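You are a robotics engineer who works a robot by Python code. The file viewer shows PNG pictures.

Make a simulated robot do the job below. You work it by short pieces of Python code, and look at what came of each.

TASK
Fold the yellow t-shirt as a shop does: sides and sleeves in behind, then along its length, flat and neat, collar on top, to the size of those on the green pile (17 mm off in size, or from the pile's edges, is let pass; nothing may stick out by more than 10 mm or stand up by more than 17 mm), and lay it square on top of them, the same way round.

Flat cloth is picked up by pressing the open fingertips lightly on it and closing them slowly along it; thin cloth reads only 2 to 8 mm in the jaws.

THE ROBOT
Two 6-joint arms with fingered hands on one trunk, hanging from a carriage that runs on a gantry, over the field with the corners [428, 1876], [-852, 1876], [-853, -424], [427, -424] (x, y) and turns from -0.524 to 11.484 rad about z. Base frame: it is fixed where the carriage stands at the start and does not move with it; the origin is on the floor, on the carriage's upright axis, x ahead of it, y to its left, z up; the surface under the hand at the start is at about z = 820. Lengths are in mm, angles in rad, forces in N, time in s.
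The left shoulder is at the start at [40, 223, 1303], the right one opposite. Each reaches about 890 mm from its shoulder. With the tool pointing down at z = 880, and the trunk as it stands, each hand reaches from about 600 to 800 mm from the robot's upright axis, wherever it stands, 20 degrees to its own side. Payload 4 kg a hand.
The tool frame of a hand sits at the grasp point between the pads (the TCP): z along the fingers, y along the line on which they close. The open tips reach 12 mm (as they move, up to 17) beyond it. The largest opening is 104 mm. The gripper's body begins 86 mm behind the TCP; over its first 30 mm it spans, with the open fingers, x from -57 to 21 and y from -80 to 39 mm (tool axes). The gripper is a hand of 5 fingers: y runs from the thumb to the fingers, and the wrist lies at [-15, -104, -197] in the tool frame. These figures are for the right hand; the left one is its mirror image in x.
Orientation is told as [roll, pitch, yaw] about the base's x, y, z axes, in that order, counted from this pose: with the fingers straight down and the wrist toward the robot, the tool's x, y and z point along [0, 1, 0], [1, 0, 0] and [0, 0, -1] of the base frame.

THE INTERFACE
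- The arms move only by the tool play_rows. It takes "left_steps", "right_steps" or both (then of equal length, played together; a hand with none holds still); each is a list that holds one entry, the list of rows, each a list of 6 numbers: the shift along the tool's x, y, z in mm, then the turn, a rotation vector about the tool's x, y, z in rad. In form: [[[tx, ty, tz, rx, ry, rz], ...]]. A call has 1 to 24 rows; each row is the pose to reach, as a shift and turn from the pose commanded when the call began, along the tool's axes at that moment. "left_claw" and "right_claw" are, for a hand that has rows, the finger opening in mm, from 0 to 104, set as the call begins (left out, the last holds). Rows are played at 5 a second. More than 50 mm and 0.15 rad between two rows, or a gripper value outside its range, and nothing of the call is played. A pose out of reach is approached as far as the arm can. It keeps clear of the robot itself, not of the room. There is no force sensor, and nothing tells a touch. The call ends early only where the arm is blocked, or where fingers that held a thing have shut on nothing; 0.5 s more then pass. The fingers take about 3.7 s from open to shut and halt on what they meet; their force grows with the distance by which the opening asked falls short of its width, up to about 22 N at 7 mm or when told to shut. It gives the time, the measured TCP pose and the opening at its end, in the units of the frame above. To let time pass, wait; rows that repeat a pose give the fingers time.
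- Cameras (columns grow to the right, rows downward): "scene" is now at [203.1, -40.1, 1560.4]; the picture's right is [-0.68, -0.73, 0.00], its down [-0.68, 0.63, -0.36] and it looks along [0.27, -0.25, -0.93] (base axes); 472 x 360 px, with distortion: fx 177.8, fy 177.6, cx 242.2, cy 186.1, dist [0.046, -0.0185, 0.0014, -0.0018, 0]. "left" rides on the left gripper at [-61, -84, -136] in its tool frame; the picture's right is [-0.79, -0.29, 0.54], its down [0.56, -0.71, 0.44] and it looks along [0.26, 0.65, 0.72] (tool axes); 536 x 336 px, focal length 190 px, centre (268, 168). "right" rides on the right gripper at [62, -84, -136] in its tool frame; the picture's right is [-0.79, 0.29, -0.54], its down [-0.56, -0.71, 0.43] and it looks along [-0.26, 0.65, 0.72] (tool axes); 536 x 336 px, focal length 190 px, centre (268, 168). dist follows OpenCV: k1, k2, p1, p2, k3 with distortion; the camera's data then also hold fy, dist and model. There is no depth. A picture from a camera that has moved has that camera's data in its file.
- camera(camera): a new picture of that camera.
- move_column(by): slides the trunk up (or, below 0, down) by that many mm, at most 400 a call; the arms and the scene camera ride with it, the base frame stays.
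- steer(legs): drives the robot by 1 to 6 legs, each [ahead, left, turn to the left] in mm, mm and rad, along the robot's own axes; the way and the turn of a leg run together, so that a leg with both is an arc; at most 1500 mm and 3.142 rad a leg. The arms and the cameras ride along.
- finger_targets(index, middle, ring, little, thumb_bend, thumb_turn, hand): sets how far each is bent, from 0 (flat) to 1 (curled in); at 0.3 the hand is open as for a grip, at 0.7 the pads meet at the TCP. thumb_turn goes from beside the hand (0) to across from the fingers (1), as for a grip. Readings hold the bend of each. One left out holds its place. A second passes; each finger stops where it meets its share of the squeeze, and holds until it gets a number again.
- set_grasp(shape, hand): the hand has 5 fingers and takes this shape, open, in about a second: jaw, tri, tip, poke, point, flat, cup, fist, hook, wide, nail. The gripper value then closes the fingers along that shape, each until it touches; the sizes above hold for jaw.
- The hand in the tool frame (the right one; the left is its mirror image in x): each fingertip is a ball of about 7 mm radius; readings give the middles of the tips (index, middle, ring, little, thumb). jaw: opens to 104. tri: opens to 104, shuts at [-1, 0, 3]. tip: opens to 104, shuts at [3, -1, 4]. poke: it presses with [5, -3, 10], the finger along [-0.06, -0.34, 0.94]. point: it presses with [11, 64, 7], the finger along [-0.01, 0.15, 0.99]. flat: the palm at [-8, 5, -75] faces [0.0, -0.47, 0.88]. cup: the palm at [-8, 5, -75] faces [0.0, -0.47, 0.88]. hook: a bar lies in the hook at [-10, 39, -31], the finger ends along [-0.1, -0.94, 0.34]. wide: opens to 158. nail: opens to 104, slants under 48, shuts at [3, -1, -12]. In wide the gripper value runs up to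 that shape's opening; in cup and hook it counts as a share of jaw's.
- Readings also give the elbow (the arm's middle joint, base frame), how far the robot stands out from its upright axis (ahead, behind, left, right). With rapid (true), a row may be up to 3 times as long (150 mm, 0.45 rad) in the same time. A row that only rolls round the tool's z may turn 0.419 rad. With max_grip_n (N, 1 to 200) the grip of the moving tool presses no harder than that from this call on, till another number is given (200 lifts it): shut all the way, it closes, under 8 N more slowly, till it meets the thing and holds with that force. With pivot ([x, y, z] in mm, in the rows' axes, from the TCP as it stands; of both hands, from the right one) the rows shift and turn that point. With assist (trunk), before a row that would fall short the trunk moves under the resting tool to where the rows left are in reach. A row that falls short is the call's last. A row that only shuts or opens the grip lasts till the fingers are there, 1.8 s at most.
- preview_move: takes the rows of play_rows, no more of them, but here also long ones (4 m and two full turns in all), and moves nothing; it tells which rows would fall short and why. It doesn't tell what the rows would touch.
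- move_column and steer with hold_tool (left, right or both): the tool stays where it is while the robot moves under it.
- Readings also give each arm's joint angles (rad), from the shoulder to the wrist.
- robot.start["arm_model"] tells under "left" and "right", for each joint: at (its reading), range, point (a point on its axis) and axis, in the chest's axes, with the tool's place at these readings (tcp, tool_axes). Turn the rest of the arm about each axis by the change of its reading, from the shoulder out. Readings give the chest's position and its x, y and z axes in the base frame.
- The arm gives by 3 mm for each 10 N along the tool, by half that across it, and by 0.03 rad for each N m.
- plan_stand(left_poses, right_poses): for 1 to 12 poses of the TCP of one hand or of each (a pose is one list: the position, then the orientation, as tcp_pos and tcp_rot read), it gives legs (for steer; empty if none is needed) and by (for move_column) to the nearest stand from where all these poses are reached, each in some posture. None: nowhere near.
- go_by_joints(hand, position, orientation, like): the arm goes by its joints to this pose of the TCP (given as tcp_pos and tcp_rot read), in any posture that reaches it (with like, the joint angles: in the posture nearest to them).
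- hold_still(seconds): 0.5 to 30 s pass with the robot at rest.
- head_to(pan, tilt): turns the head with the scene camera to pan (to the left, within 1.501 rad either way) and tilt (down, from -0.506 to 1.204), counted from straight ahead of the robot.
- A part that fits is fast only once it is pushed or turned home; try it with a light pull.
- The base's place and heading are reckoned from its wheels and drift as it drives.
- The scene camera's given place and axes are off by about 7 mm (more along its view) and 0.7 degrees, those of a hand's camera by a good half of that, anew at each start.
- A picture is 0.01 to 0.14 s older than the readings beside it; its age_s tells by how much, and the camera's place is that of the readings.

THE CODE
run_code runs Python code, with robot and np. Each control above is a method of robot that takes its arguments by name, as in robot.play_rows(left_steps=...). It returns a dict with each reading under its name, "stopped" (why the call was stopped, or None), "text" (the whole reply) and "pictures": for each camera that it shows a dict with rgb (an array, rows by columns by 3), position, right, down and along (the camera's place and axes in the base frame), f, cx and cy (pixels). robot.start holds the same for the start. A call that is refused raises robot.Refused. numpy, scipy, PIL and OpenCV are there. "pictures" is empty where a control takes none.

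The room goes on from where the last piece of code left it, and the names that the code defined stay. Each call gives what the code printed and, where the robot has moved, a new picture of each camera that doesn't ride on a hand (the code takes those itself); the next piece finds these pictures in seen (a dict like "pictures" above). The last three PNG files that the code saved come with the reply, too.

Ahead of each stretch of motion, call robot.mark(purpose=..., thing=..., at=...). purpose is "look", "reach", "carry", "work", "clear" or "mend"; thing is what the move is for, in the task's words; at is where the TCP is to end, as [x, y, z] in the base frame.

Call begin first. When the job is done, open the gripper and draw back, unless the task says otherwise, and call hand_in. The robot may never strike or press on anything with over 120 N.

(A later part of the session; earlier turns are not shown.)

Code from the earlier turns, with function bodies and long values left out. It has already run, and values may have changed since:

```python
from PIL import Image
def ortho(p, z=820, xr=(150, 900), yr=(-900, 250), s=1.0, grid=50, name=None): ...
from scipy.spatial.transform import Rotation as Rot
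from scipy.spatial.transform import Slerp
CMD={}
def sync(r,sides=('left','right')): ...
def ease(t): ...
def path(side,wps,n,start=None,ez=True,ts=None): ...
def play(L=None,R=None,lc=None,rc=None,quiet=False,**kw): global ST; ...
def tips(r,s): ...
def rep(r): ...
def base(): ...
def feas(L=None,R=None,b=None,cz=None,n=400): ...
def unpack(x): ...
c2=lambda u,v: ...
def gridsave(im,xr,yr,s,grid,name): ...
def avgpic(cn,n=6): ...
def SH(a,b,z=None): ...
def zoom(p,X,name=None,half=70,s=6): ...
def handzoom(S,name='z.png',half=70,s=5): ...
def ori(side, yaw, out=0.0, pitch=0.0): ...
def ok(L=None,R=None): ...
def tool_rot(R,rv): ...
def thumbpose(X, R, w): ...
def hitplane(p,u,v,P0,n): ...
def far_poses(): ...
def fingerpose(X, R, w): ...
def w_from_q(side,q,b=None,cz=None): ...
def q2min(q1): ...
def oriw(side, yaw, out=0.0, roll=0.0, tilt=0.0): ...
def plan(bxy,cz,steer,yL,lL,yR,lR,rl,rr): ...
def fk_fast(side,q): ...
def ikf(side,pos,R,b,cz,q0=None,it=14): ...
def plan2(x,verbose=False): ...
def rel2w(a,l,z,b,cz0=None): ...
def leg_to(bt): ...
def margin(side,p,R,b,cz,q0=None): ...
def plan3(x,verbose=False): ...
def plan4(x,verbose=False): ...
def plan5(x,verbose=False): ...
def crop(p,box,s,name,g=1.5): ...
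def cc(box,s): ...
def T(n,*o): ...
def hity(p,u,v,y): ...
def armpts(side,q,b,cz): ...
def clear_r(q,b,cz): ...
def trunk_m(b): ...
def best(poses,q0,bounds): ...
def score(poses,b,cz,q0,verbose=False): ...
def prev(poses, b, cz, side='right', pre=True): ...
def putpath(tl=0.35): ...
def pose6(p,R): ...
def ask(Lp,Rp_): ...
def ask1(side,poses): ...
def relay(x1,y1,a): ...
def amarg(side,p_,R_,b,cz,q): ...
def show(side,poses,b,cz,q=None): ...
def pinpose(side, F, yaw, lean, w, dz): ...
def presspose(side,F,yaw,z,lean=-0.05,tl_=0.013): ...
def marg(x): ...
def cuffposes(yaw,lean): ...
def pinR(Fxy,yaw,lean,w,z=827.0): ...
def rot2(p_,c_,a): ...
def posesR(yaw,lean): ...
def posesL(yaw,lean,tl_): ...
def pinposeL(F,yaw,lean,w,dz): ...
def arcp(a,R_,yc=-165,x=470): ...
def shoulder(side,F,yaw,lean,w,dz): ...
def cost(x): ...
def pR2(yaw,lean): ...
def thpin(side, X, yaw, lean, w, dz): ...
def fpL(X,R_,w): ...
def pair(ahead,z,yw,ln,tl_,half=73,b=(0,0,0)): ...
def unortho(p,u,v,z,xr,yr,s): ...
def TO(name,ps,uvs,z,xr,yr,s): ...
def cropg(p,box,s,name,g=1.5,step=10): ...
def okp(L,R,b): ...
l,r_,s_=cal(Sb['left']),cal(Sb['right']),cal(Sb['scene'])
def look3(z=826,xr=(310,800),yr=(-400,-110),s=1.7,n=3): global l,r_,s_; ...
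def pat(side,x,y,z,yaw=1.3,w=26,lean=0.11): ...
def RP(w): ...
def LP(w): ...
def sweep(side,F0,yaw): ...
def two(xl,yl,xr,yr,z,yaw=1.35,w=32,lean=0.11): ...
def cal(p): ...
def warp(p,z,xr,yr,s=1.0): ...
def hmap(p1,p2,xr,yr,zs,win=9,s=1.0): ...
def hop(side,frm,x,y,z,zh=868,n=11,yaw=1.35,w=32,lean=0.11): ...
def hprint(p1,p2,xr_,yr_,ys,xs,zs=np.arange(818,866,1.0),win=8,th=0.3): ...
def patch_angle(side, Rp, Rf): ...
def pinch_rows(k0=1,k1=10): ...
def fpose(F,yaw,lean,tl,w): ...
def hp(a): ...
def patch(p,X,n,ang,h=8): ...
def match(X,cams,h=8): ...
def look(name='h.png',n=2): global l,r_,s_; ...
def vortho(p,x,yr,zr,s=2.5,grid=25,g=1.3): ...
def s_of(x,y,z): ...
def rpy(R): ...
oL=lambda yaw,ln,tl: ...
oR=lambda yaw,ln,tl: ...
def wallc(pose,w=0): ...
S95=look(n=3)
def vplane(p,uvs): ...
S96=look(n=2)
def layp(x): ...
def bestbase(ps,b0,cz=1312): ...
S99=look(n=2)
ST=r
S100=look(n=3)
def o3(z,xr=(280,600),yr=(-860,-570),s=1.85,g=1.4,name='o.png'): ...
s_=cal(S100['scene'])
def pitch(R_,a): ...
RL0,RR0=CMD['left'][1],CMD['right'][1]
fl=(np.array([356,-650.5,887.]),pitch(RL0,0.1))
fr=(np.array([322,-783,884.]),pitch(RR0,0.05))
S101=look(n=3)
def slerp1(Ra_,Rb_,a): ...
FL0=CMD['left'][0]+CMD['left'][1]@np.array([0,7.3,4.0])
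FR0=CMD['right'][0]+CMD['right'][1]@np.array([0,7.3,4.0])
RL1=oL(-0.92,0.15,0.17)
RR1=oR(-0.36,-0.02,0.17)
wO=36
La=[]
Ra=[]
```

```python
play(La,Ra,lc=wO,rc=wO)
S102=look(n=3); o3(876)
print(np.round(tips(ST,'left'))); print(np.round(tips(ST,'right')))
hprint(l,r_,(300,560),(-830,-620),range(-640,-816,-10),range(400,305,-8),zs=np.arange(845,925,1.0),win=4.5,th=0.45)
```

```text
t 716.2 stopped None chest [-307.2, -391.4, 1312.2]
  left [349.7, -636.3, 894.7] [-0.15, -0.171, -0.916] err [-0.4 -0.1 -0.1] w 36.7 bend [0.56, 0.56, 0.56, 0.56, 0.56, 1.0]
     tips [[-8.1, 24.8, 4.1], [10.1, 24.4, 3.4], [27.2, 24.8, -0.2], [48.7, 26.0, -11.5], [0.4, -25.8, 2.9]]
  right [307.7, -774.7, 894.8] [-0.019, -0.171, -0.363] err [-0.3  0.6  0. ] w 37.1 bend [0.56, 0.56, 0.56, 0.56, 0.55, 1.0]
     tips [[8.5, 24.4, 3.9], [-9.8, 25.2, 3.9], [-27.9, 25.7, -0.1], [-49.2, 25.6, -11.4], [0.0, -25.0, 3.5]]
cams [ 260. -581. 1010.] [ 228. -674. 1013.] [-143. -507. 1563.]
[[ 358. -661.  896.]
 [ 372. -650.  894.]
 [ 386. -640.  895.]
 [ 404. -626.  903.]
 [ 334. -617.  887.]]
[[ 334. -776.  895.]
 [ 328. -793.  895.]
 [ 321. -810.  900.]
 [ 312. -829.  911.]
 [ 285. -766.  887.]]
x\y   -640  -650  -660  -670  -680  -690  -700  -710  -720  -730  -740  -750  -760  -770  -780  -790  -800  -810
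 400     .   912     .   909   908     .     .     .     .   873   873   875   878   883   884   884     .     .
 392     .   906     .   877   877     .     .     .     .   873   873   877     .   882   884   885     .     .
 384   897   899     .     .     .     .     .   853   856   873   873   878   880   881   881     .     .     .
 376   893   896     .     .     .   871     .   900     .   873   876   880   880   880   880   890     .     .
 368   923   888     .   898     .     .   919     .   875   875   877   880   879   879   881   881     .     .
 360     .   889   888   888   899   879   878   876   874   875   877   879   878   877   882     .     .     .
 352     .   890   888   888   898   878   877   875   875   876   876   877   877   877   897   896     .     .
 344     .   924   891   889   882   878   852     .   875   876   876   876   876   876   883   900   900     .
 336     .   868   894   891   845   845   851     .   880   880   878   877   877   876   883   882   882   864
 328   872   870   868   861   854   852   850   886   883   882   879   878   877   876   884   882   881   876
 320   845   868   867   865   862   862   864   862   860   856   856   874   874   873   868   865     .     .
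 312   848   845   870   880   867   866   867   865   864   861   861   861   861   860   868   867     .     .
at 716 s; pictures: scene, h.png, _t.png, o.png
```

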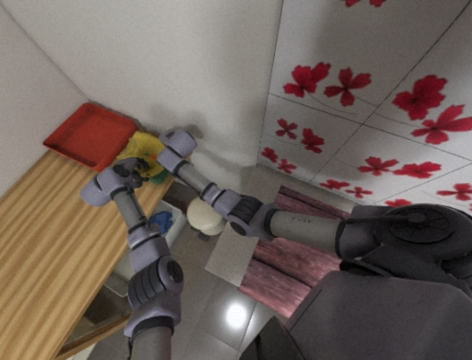

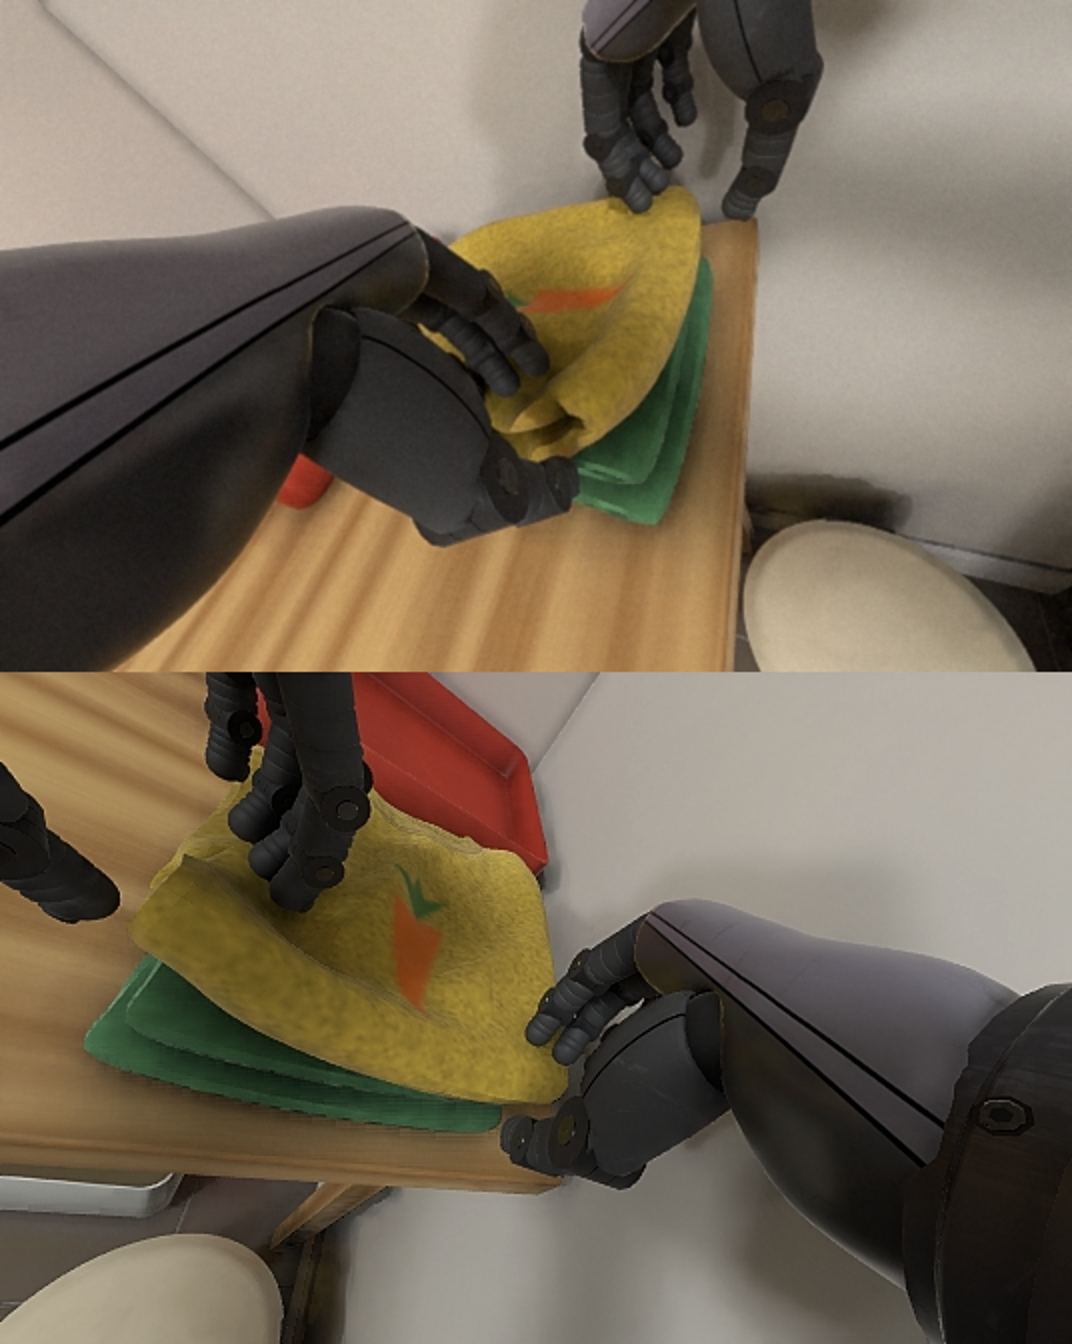

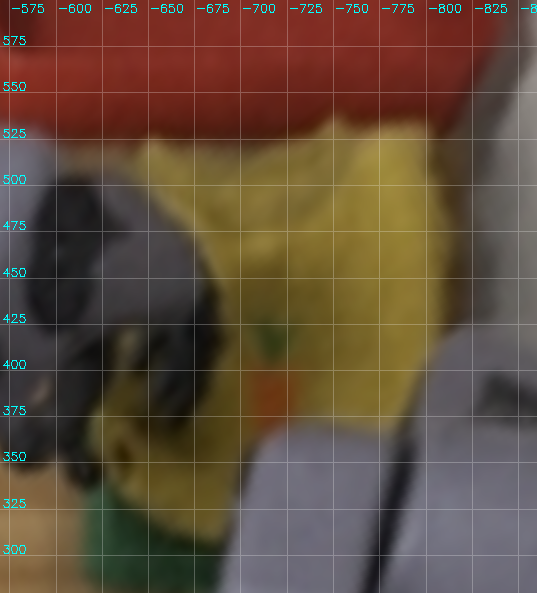

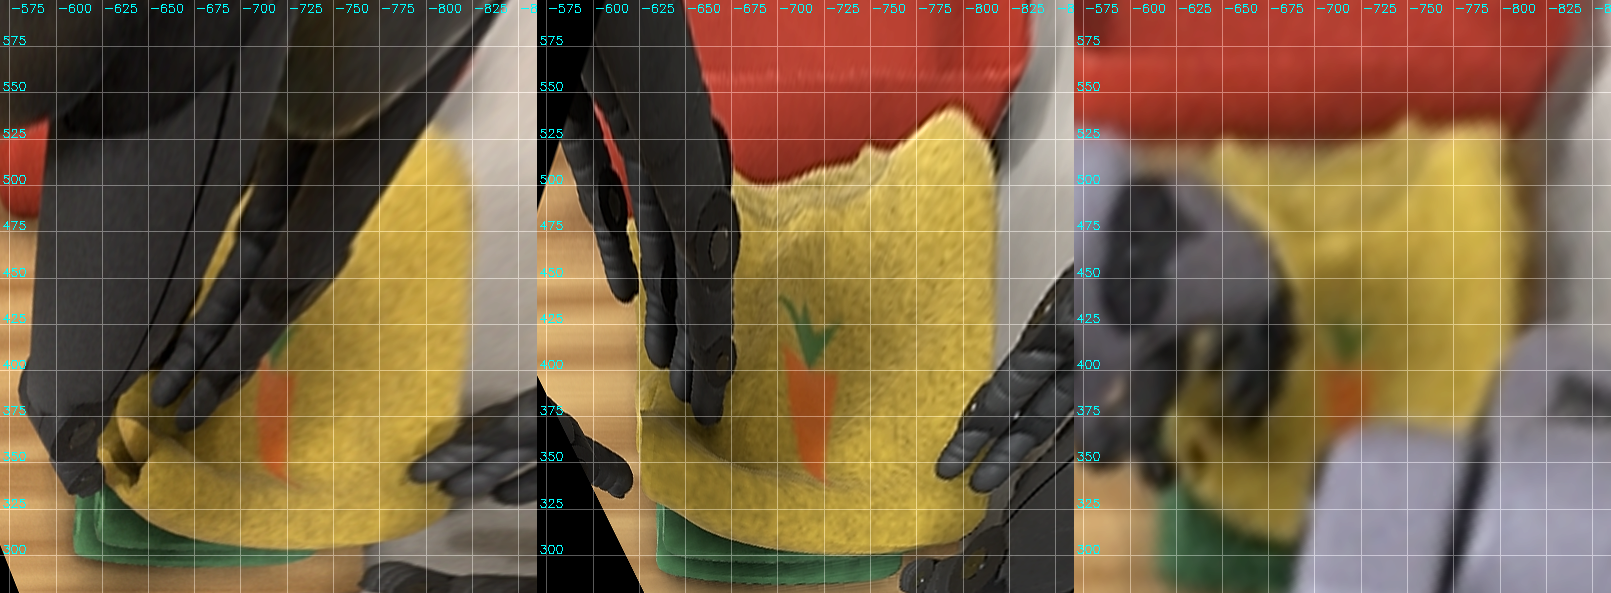

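```python
def idx(side,X,R_,w=36):   # TCP so that the index tip is at X
    sg=1 if side=='right' else -1
    return (np.asarray(X,float)-R_@np.array([8.3*sg,w/2+6.6,4.0]),R_)
Ra1=oL(-1.0,0.13,0.12); Ra2=oL(-1.15,0.10,0.04)
wl=[idx('left',[363,-654,886],Ra1),idx('left',[342,-650,884],oL(-1.08,0.11,0.08)),idx('left',[324,-649,875],Ra2),idx('left',[322,-649,866],Ra2)]
Rr=oR(-0.40,0.02,0.08)
wr=[idx('right',[336,-772,888],Rr),idx('right',[334,-772,866],Rr)]
La=path('left',wl,14); Ra=path('right',wr,14)
La+=[La[-1]]; Ra+=[Ra[-1]]
La+=path('left',[idx('left',[326,-650,905],Ra2)],6,start=La[-1]); Ra+=path('right',[idx('right',[338,-770,903],Rr)],6,start=Ra[-1])
print(feas(La,Ra),wallc(Ra[14],36)); show('left',wl,base(),1312); show('right',wr,base(),1312)
```

```text
every row is in reach 19
l [ 357. -628.  886.] [ 0.81 -0.24  0.    0.81  0.32 -1.01 -0.54] m 43 lim 0 elb [  30. -379. 1105.] wr [ 322. -500. 1066.]
l [ 338. -624.  885.] [ 0.78 -0.26  0.    0.88  0.29 -1.11 -0.59] m 35 lim 0 elb [  20. -381. 1096.] wr [ 314. -501. 1071.]
l [ 322. -623.  877.] [ 0.76 -0.27  0.    0.89  0.28 -1.16 -0.64] m 28 lim 0 elb [  15. -384. 1094.] wr [ 308. -506. 1068.]
l [ 320. -623.  868.] [ 0.76 -0.27  0.    0.87  0.28 -1.14 -0.65] m 27 lim 0 elb [  14. -383. 1092.] wr [ 306. -506. 1059.]
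r [ 310. -770.  890.] [ 0.69 -0.28  0.    0.93 -0.34 -0.93  0.22] m 18 lim 0 elb [ -98. -618. 1077.] wr [ 192. -741. 1078.]
r [ 308. -770.  868.] [ 0.69 -0.27  0.    0.87 -0.35 -0.86  0.24] m 21 lim 0 elb [-100. -621. 1075.] wr [ 190. -741. 1056.]
at 716 s; pictures: scene
```

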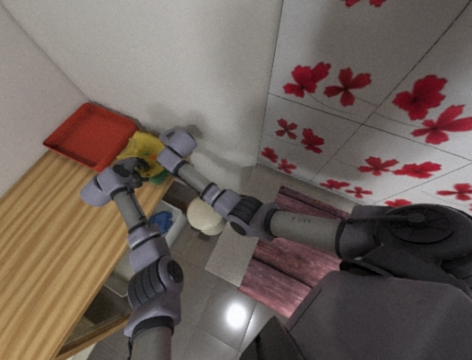

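```python
play(La[:14],Ra[:14])
print(np.round(tips(ST,'left'))); print(np.round(tips(ST,'right')))
Lb=path('left',[idx('left',[326,-650,905],Ra2)],6); Rb_=path('right',[idx('right',[338,-770,903],Rr)],6)
play(Lb,Rb_,quiet=True)
S103=look(n=3); o3(868)
hprint(l,r_,(300,560),(-830,-620),range(-640,-816,-10),range(530,305,-15),zs=np.arange(845,915,1.0),win=5.5,th=0.35)
```

```text
t 719.4 stopped None chest [-305.9, -391.7, 1312.5]
  left [324.7, -625.0, 877.2] [-0.094, -0.059, -1.145] err [ 4.9 -2.1  9. ] w 36.7 bend [0.57, 0.58, 0.57, 0.56, 0.56, 1.0]
     tips [[-8.4, 23.8, 4.0], [10.3, 23.6, 3.0], [27.2, 24.8, -0.2], [48.7, 26.0, -11.5], [0.4, -25.8, 2.9]]
  right [312.6, -771.5, 876.4] [0.017, -0.094, -0.396] err [ 4.7 -1.5  8.5] w 36.3 bend [0.58, 0.59, 0.56, 0.56, 0.55, 1.0]
     tips [[7.8, 22.6, 3.5], [-10.0, 22.8, 3.1], [-27.9, 25.7, -0.1], [-49.2, 25.6, -11.4], [0.0, -25.0, 3.5]]
[[ 327. -650.  875.]
 [ 344. -643.  875.]
 [ 360. -636.  876.]
 [ 380. -628.  886.]
 [ 314. -602.  873.]]
[[ 337. -773.  875.]
 [ 330. -790.  875.]
 [ 325. -807.  878.]
 [ 316. -827.  889.]
 [ 290. -762.  871.]]
cams [ 250. -567. 1033.] [ 244. -674. 1036.] [-144. -507. 1563.]
x\y   -640  -650  -660  -670  -680  -690  -700  -710  -720  -730  -740  -750  -760  -770  -780  -790  -800  -810
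 530     .     .   861   865   865   882   863   860   863   860   903   911   862     .     .     .   900   901
 515     .     .   859   867   866   885   865   866     .     .     .   865   863   855     .     .   903   903
 500   888     .     .   876   870     .   871     .     .     .     .     .   888     .   875     .     .   888
 485     .   859     .   888   881     .     .     .     .     .   847     .     .     .   912   912   912   892
 470     .     .     .     .     .     .     .     .     .     .     .     .     .   905   902   914     .     .
 455     .     .     .     .     .     .     .     .   881   910     .   870     .     .   903   889     .   914
 440   881   892     .     .     .     .     .     .     .     .     .     .     .   891     .   914   914   914
 425     .     .     .     .     .     .     .     .   868   868   867     .     .   881   881     .     .     .
 410     .     .     .   874     .     .   910   910   872   871     .     .     .     .     .   884   883     .
 395     .   881   860   896   897     .   853     .   861     .     .     .     .     .   883   884     .     .
 380   849     .     .     .     .     .     .     .   862   862     .     .   881   881   893   892     .     .
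 365   845     .     .     .     .     .   865   914   914     .   877   880   879   899   898     .     .     .
 350   900     .     .   906   855     .   878   914     .   877   878   877   876   892   901   871   865   913
 335   900   901   904   905     .     .   878   878   878   877   876   876   874   892   891   891   895   900
 320   900   900   897   905     .   881   880   853   850   850   846   845   845   845   845   872   864     .
at 721 s; pictures: scene, h.png, _t.png, o.png
```

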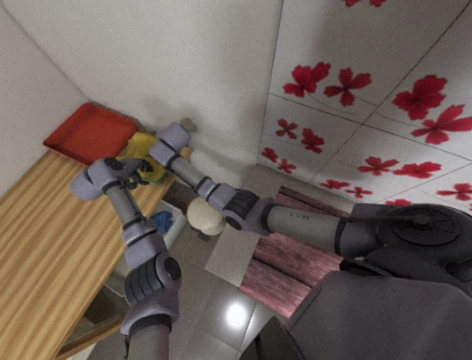

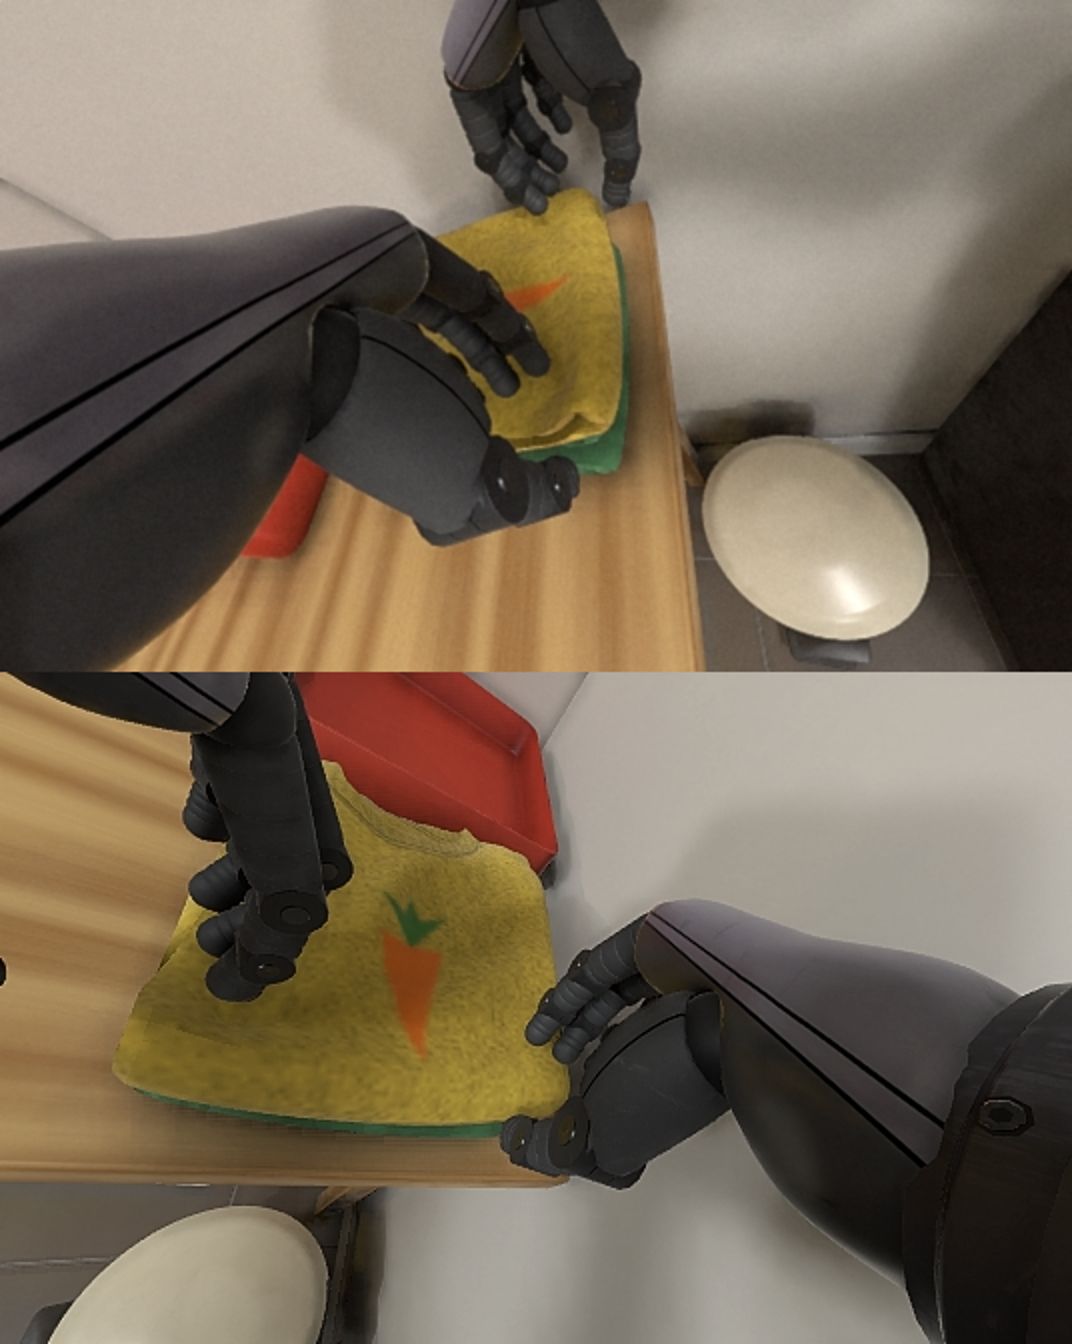

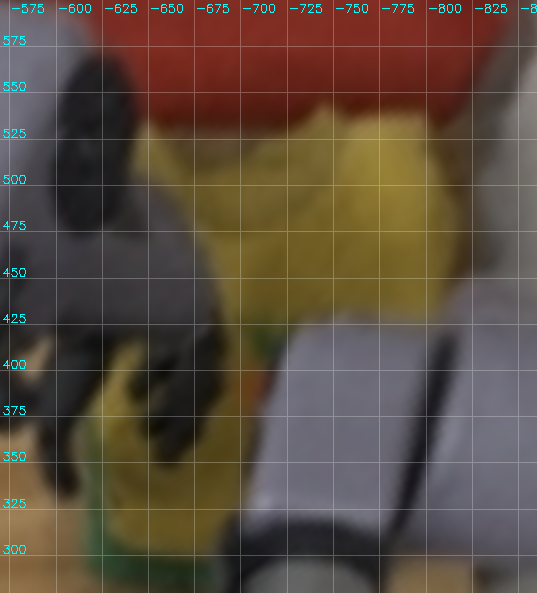

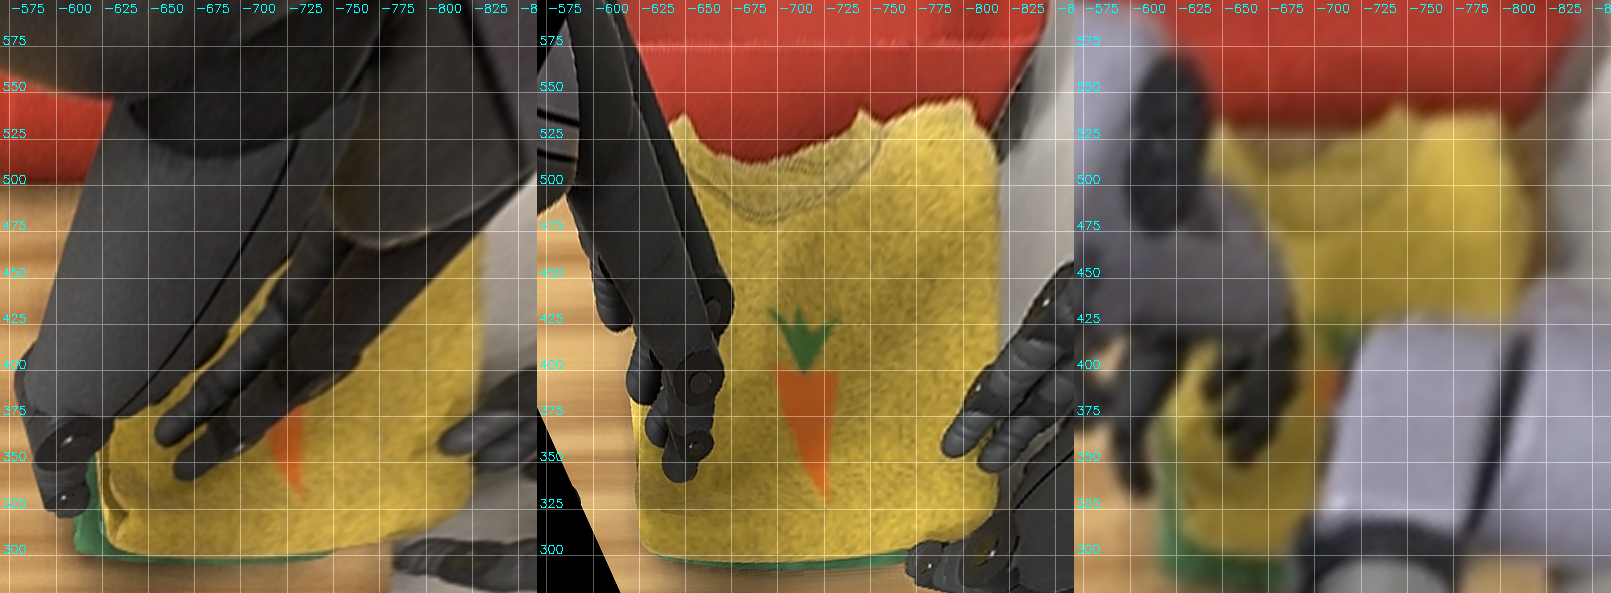

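```python
robot.mark(purpose='work',thing='yellow t-shirt shoulders',at=[478,-772,880])
lu=idx('left',[335,-642,935],oL(-1.3,0.11,0.05)); ru=idx('right',[340,-768,930],oR(-0.42,0.02,0.05))
La=path('left',[lu],5); Ra=path('right',[ru],5)
ok(La,Ra); play(La,Ra,quiet=True)
b=base(); bt=(b[0]+160,b[1]+2,b[2])
r=robot.steer(legs=[leg_to(bt)]); ST=r; sync(r); print(base()); rep(r)
S104=look(n=3); o3(870)
hprint(l,r_,(380,560),(-830,-610),range(-620,-816,-10),range(545,385,-10),zs=np.arange(845,905,1.0),win=5.5,th=0.35)
```

```text
(-148.7, -388.8, -0.384)
t 724.1 stopped None chest [-148.7, -388.4, 1312.2]
  left [495.3, -613.1, 937.1] [-0.115, -0.051, -1.297] err [0. 0. 0.] w 36.3 bend [0.56, 0.56, 0.56, 0.56, 0.56, 1.0]
     tips [[-7.9, 24.3, 4.4], [10.1, 24.8, 3.5], [27.2, 24.8, -0.2], [48.7, 26.0, -11.5], [0.4, -25.8, 2.9]]
  right [472.4, -762.4, 932.9] [0.025, -0.049, -0.424] err [0. 0. 0.] w 37.4 bend [0.56, 0.56, 0.56, 0.56, 0.55, 1.0]
     tips [[8.2, 24.6, 3.7], [-10.0, 24.6, 3.8], [-27.9, 25.7, -0.1], [-49.2, 25.6, -11.4], [0.0, -25.0, 3.5]]
cams [ 433. -543. 1062.] [ 411. -669. 1067.] [  15. -504. 1563.]
x\y   -620  -630  -640  -650  -660  -670  -680  -690  -700  -710  -720  -730  -740  -750  -760  -770  -780  -790  -800  -810
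 545     .     .     .     .     .   875   866   857     .     .     .     .   903   861   861   857   848   845   845   845
 535     .     .     .     .     .   875   853   846   851   854   854   855   855   863   863   862   851   853   851   846
 525     .     .   879     .     .     .   857   850   852   855   855   856   862   866   866   866   863   862   876   893
 515     .     .   879   879     .   875   857   854   856   857   857   858   865   869   869   874   874   876   877   877
 505   870     .   878   880   880   879   868   865   861   862   862   892   871   871   871   876   880   878   879   880
 495   872   871   880   880   882   883     .   871   868   867   871   871   873   873   874   879   883   882   883   884
 485     .     .   881   881   882   883   881   878   869   870   874   876   875   875   876   883   884   886   885   895
 475   867   878   881   883   884   883   881   878   868   878   877   877   877   877   877     .     .     .     .     .
 465   866   879   881   880   884   885   888   878   870   875   878   879   877   877   876     .   858     .     .     .
 455   864   878   881   881   880   881   891   878   878   878   878   878   877   876   875     .     .   857     .   853
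 445   863   878   882   881   879   879   879   879   882   880   878   875   874   874   875     .     .     .   865   850
 435   863   878   883   882   881   880   879   880   882   879   875   873   873   874   846     .     .     .   904   903
 425   862   878   884   883   880     .   879   881   878   877   874   872   873     .   877   878   880   885   884   885
 415   891   890     .     .     .     .     .   885     .   876   873   871   872   875   877   877     .   885   884   885
 405   888     .     .     .     .     .     .     .   883   876   872   871   872   875     .     .     .   885   884   884
 395     .     .     .     .     .     .     .     .     .   904     .   871   871     .     .     .   869   885   884   884
at 724 s; pictures: scene, h.png, _t.png, o.png
```

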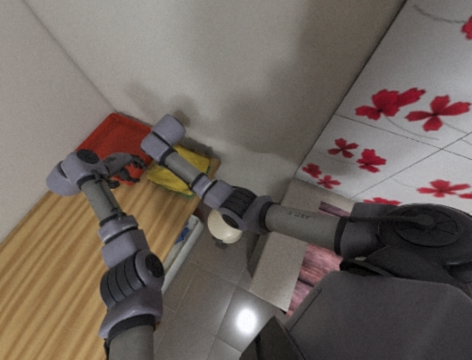

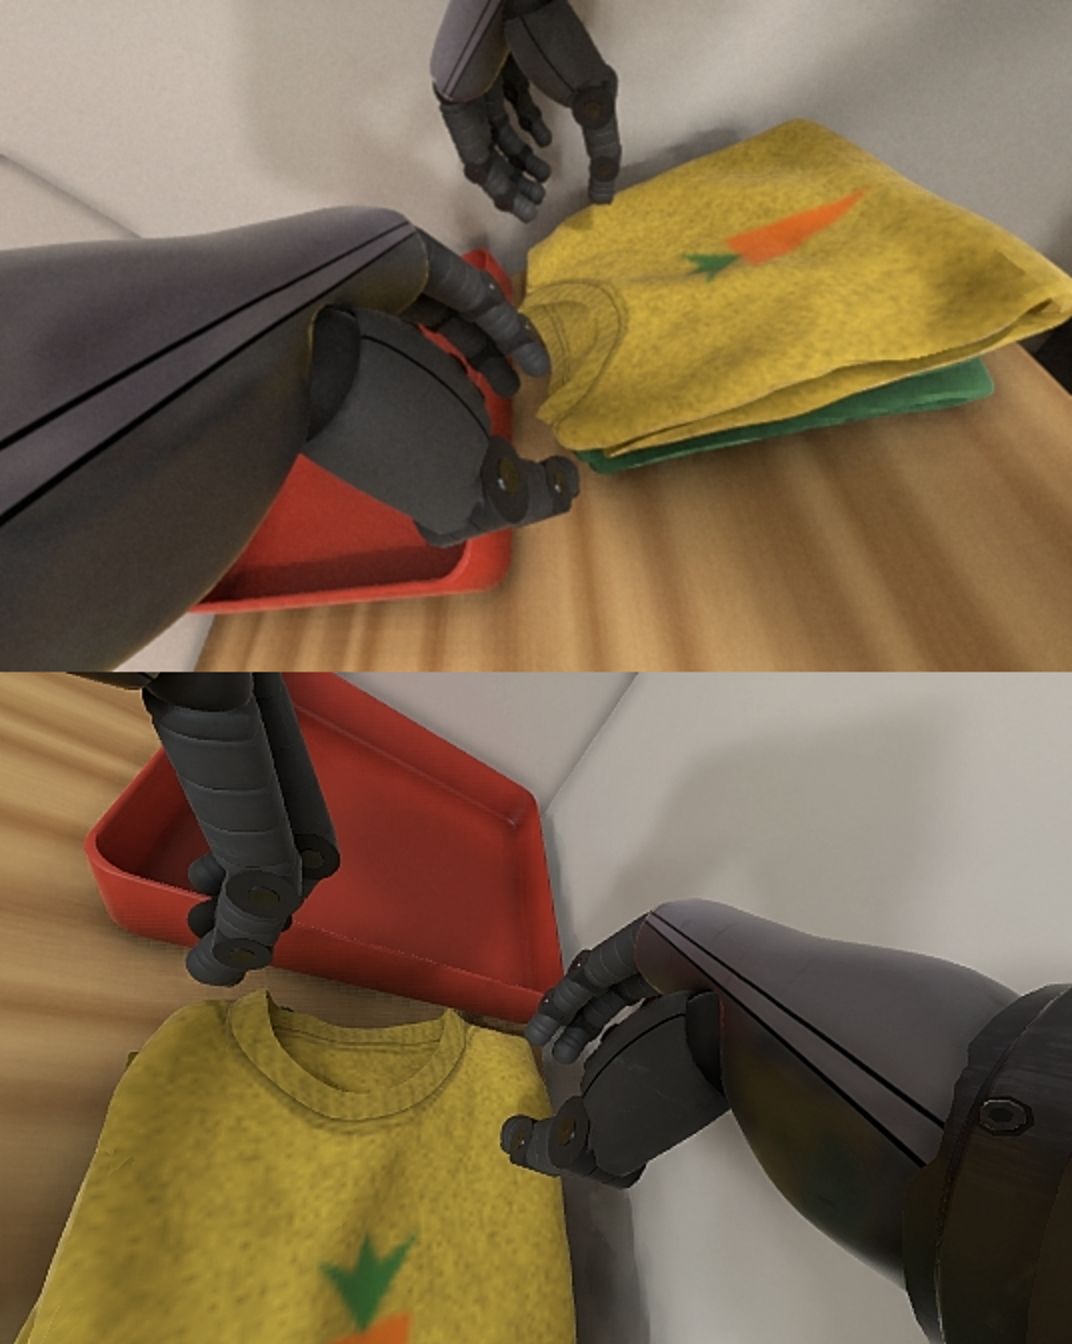

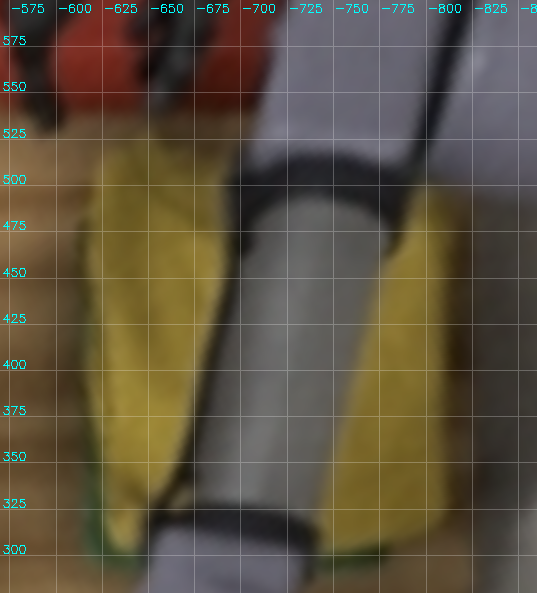

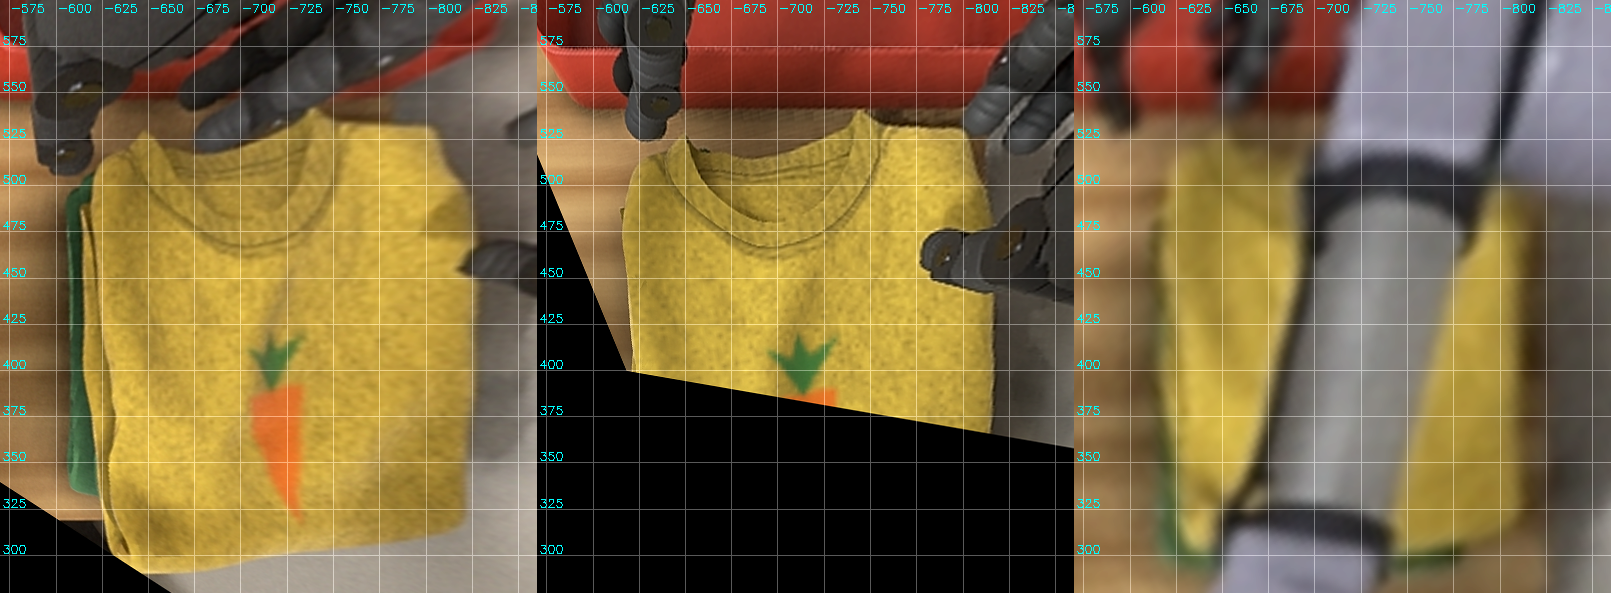

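```python
cropg(S104['left'],(260,120,536,250),5,'a.png',1.6)
ims=[]
for S,c,z in ((S95,'left',845),(S95,'right',845),(S96,'left',845),(S99,'left',843)):
    ortho(cal(S[c]),z,(290,560),(-830,-600),2.0,10,'/tmp/_t.png'); ims.append(np.array(Image.open('/tmp/_t.png')))
Image.fromarray(np.clip(np.hstack(ims)*1.6,0,255).astype(np.uint8)).save('g.png')
ims=[]
for p,z in ((l,878),(r_,878),(r_,866)):
    ortho(p,z,(290,560),(-830,-600),2.4,10,'/tmp/_t.png'); ims.append(np.array(Image.open('/tmp/_t.png')))
Image.fromarray(np.clip(np.hstack(ims)*1.2,0,255).astype(np.uint8)).save('o.png')
```

```text
at 724 s; pictures: g.png, _t.png, o.png
```

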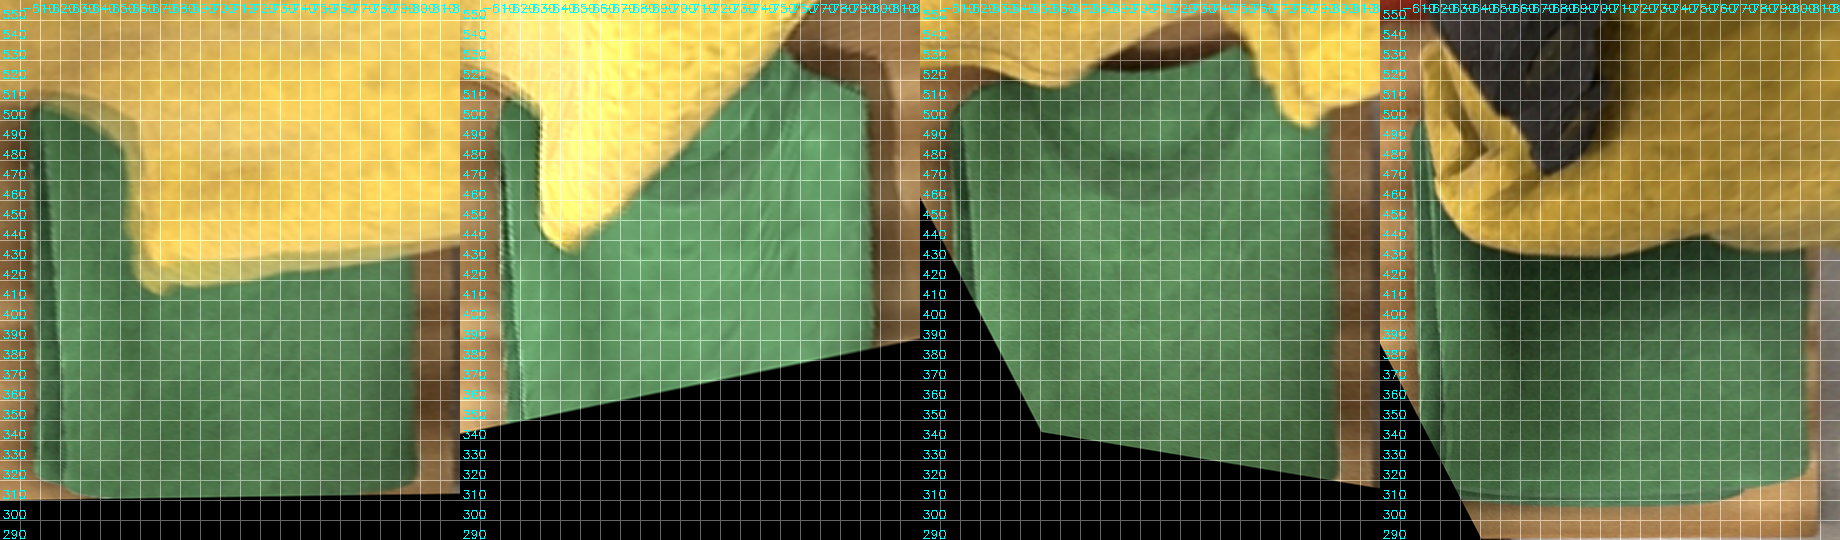

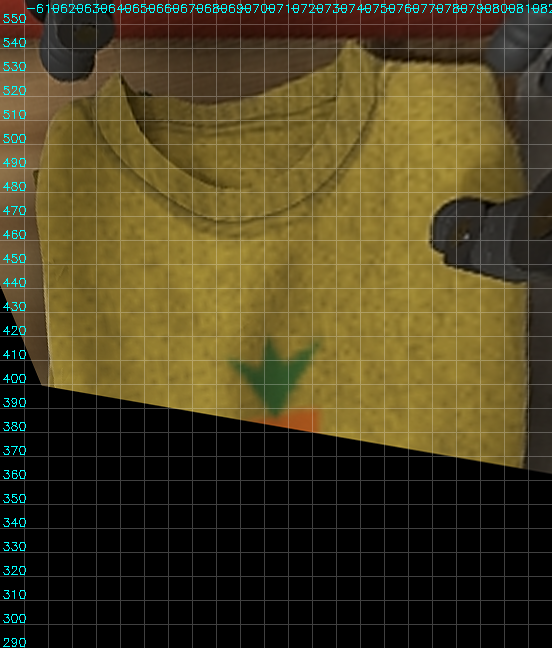

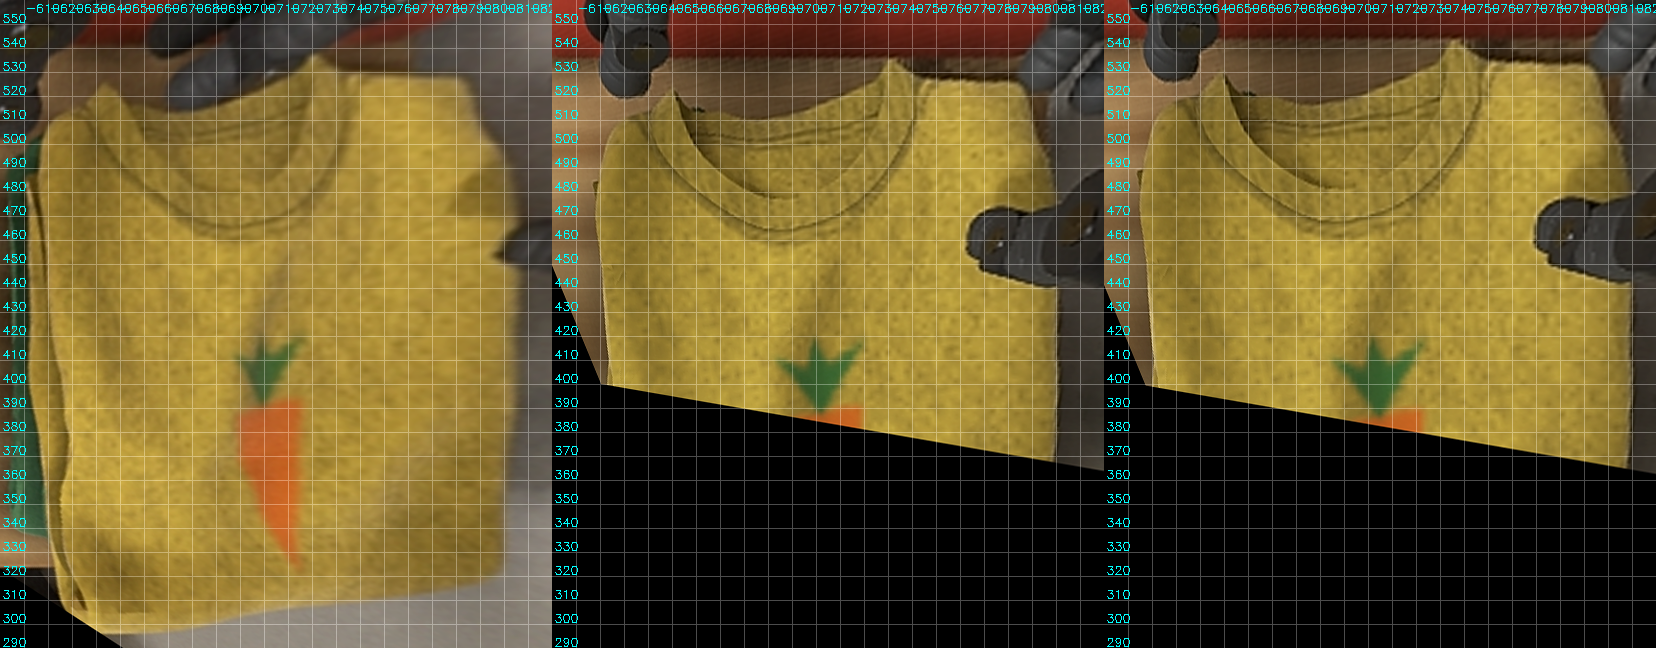

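```python
a,c=cal(S101['left']),cal(S101['right'])
T('top green corner',(a,318,267.5),(c,25,156))
a,c=cal(S100['left']),cal(S100['right'])
T('top green corner',(a,323,270),(c,12,165))
hprint(a,c,(295,360),(-790,-620),range(-640,-781,-10),range(345,305,-5),zs=np.arange(825,875,1.0),win=6,th=0.25)
a,c=cal(S99['left']),cal(S99['right'])
hprint(a,c,(310,440),(-820,-620),range(-640,-811,-10),range(420,325,-10),zs=np.arange(825,875,1.0),win=8,th=0.2)
print('table check'); hprint(l,r_,(380,560),(-620,-560),range(-580,-611,-10),range(545,435,-20),zs=np.arange(800,850,1.0),win=8,th=0.3)
cropg(S104['left'],(260,120,536,250),5,'a.png',1.6)
```

```text
top green corner [ 320.7 -632.7  845.1] [[0.6, 0.6], [1.1, -0.6]]
top green corner [ 321.  -632.3  844.8] [[0.6, 0.6], [1.2, -0.7]]
x\y   -640  -650  -660  -670  -680  -690  -700  -710  -720  -730  -740  -750  -760  -770  -780
 345   856   855   855   867   866   867   867   867   867   866   865   866   865   863   862
 340   857   856   855   867   867   867   867   867   867   867   866   866   866   864   863
 335   857   856   854   868   867   868   868   867   867   867   866   867   867   865   863
 330   857   840   840   868   867   868   868   867   868   867   867   867   867   865   862
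 325   857   843   843   843   868   868   868   868   869   868   868   868   867   865   862
 320   858   843   843   843   844   843   844   844   845   846   846   846   845   866   862
 315     .   843   843   843   844   843   843   843   844   846   845   846   845   845   862
 310     .   846   844   844   845   844   844   844   845   846   845   846   845   846     .
x\y   -640  -650  -660  -670  -680  -690  -700  -710  -720  -730  -740  -750  -760  -770  -780  -790  -800  -810
 420   874   874   874   874   874     .   825     .     .   874   848   848   847   846   874   865   849   846
 410   874   874   874   874   874     .   829   844     .   874   874   874   863     .   872   849   849   874
 400   874   874   874   874   849   848   849   848   846   847   847   874   874   825   868   849   849   841
 390   853   852   853   851   850   850   849   848   846   846   846   847   846   844   839   834   841   841
 380     .     .   852   849   848   847   847   846   846   845   846   846   846   849   849   865   841   841
 370     .     .     .   850   848   846   846   845   845   845   845   846   846   853   850   865   841   841
 360     .     .     .     .   849   846   846   845   845   845   845   847   847   853   850     .   841   841
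 350     .     .     .     .     .     .     .     .     .     .     .     .     .     .     .     .     .     .
 340     .     .     .     .     .     .     .     .     .     .     .     .     .     .     .     .     .     .
 330     .     .     .     .     .     .     .     .     .     .     .     .     .     .     .     .     .     .
table check
x\y   -580  -590  -600  -610
 545   800     .     .     .
 525   808   812     .     .
 505     .     .     .   813
 485     .     .     .     .
 465     .     .     .     .
 445     .     .     .     .
at 724 s; pictures: a.png
```

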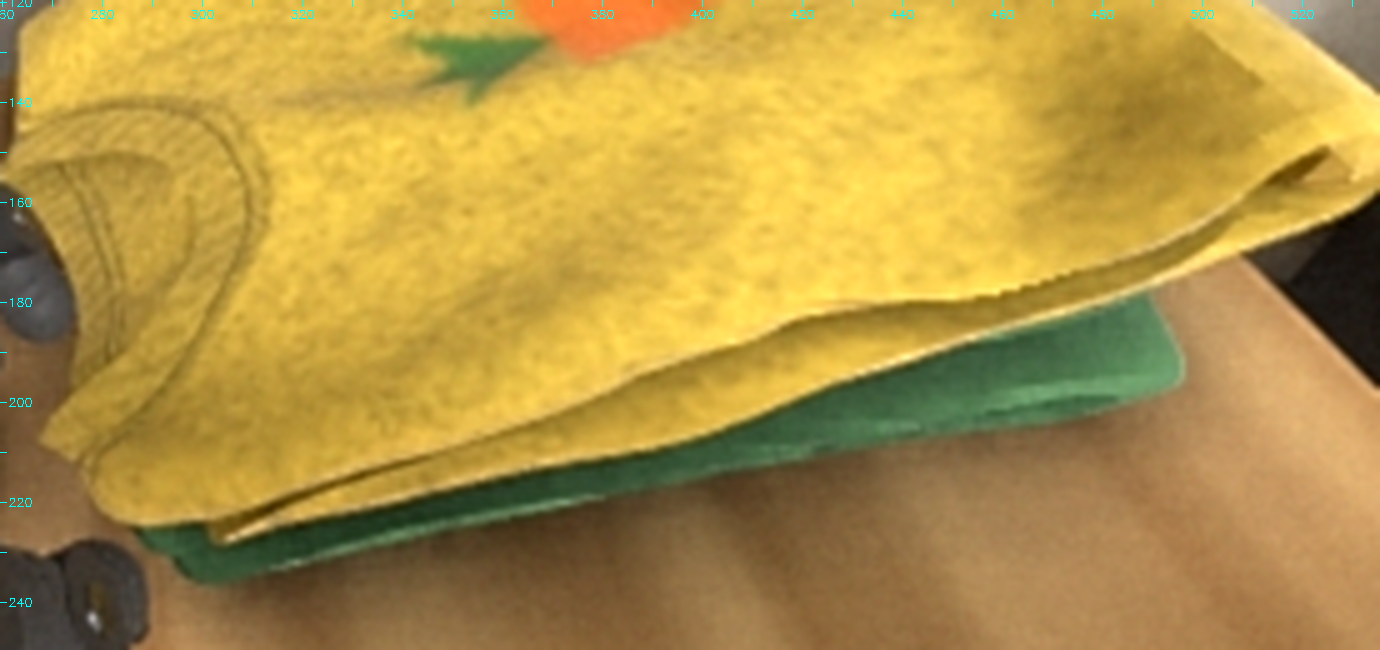

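```python
wF=100
def fence(side,X,yaw,tl=0.1,lean=0.11):
    R_=oriw(side,yaw,lean,0,tl); sg=-1 if side=='right' else 1
    return (np.asarray(X,float)-R_@np.array([sg*10.0,57.0,4.0]),R_)
zf=867.5; yw=-1.52
n0=fence('left',[466,-598,890],yw); n1=fence('left',[466,-599,zf],yw); n2=fence('left',[467,-618,zf],yw); n3=fence('left',[462,-602,zf],yw)
n4=fence('left',[403,-602,zf],yw); n5=fence('left',[399,-622,zf],yw); n6=fence('left',[398,-604,zf+2],yw); n7=fence('left',[405,-598,930],yw)
La=path('left',[n0,n1],13)+path('left',[n2],6,start=n1)
Lb=path('left',[n3,n4,n5],15,start=n2,ts=[0,0.22,0.66,1])+path('left',[n6,n7],9,start=n5,ts=[0,0.35,1])
print(feas(La,None)); print(feas(Lb,None))
show('left',[n0,n2,n5,n7],base(),1312)
TP=np.array([[-11,56,3],[10,57,4],[31,57,0],[55,53,-18],[0,-58,2]])
print(np.round(n2[0]+TP@n2[1].T,1))
```

```text
every row is in reach
every row is in reach
l [ 454. -541.  889.] [ 0.68 -0.12  0.    1.14  0.6  -1.52 -0.98] m 80 lim 0 elb [ 178. -324. 1065.] wr [ 484. -416. 1072.]
l [ 455. -561.  867.] [ 0.72 -0.14  0.    0.99  0.59 -1.42 -1.03] m 74 lim 0 elb [ 182. -335. 1076.] wr [ 485. -436. 1050.]
l [ 387. -565.  867.] [ 0.5  -0.24  0.    1.34  0.47 -1.54 -0.96] m 2 lim 0 elb [ 113. -343. 1033.] wr [ 417. -440. 1050.]
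l [ 393. -541.  929.] [ 0.52 -0.21  0.    1.53  0.51 -1.71 -0.86] m 18 lim 0 elb [ 124. -336. 1035.] wr [ 423. -416. 1112.]
[[ 446.2 -617.7  870.7]
 [ 467.  -618.   867.5]
 [ 488.3 -616.8  869.2]
 [ 513.8 -609.9  883.9]
 [ 451.5 -503.9  859.1]]
at 724 s; pictures: scene
```

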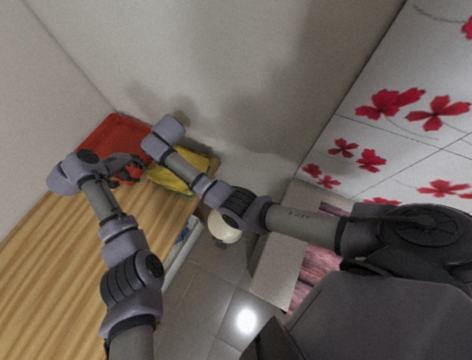

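```python
robot.mark(purpose='work',thing='yellow t-shirt left edge',at=[455,-561,867])
ln=0.07
n0=fence('left',[466,-598,890],yw,0.1,ln); n1=fence('left',[466,-599,zf],yw,0.1,ln); n2=fence('left',[467,-618,zf],yw,0.1,ln); n3=fence('left',[462,-602,zf],yw,0.1,ln)
n4=fence('left',[405,-602,zf],yw,0.1,ln); n5=fence('left',[401,-622,zf],yw,0.1,ln); n6=fence('left',[400,-604,zf+2],yw,0.1,ln); n7=fence('left',[425,-598,930],yw,0.1,ln)
La=path('left',[n0,n1],13)+path('left',[n2],6,start=n1)+path('left',[n3],4,start=n2)
ok(La,None); play(La,None,lc=wF)
S105=look(n=3)
def o2(zs,xr=(290,560),yr=(-830,-600),s=2.4,g=1.25,cams=None):
    ims=[]
    for p,z in zip(cams or (l,r_,s_),zs):
        ortho(p,z,xr,yr,s,10,'/tmp/_t.png'); ims.append(np.array(Image.open('/tmp/_t.png')))
    Image.fromarray(np.clip(np.hstack(ims)*g,0,255).astype(np.uint8)).save('o.png')
    print('cams',np.round(l['position']),np.round(r_['position']),np.round(s_['position']))
o2((868,866,870))
```

```text
t 729.1 stopped None chest [-148.3, -388.4, 1312.2]
  left [449.6, -545.2, 866.4] [-0.077, -0.099, -1.52] err [ 0.2  0.2 -0.1] w 97.9 bend [0.33, 0.31, 0.32, 0.34, 0.33, 0.98]
     tips [[-10.1, 52.0, 4.9], [10.0, 57.1, 3.7], [31.1, 56.8, 1.3], [53.8, 51.8, -16.0], [0.3, -58.5, 2.1]]
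  right [472.8, -762.5, 932.8] [0.025, -0.049, -0.424] err [ 0.4 -0.1 -0.1] w 37.4 bend [0.56, 0.56, 0.56, 0.56, 0.55, 1.0]
     tips [[8.2, 24.6, 3.7], [-10.0, 24.6, 3.8], [-27.9, 25.7, -0.1], [-49.2, 25.6, -11.4], [0.0, -25.0, 3.5]]
cams [ 398. -458.  986.] [ 411. -669. 1066.] [  15. -504. 1563.]
at 729 s; pictures: scene, h.png, _t.png, o.png
```

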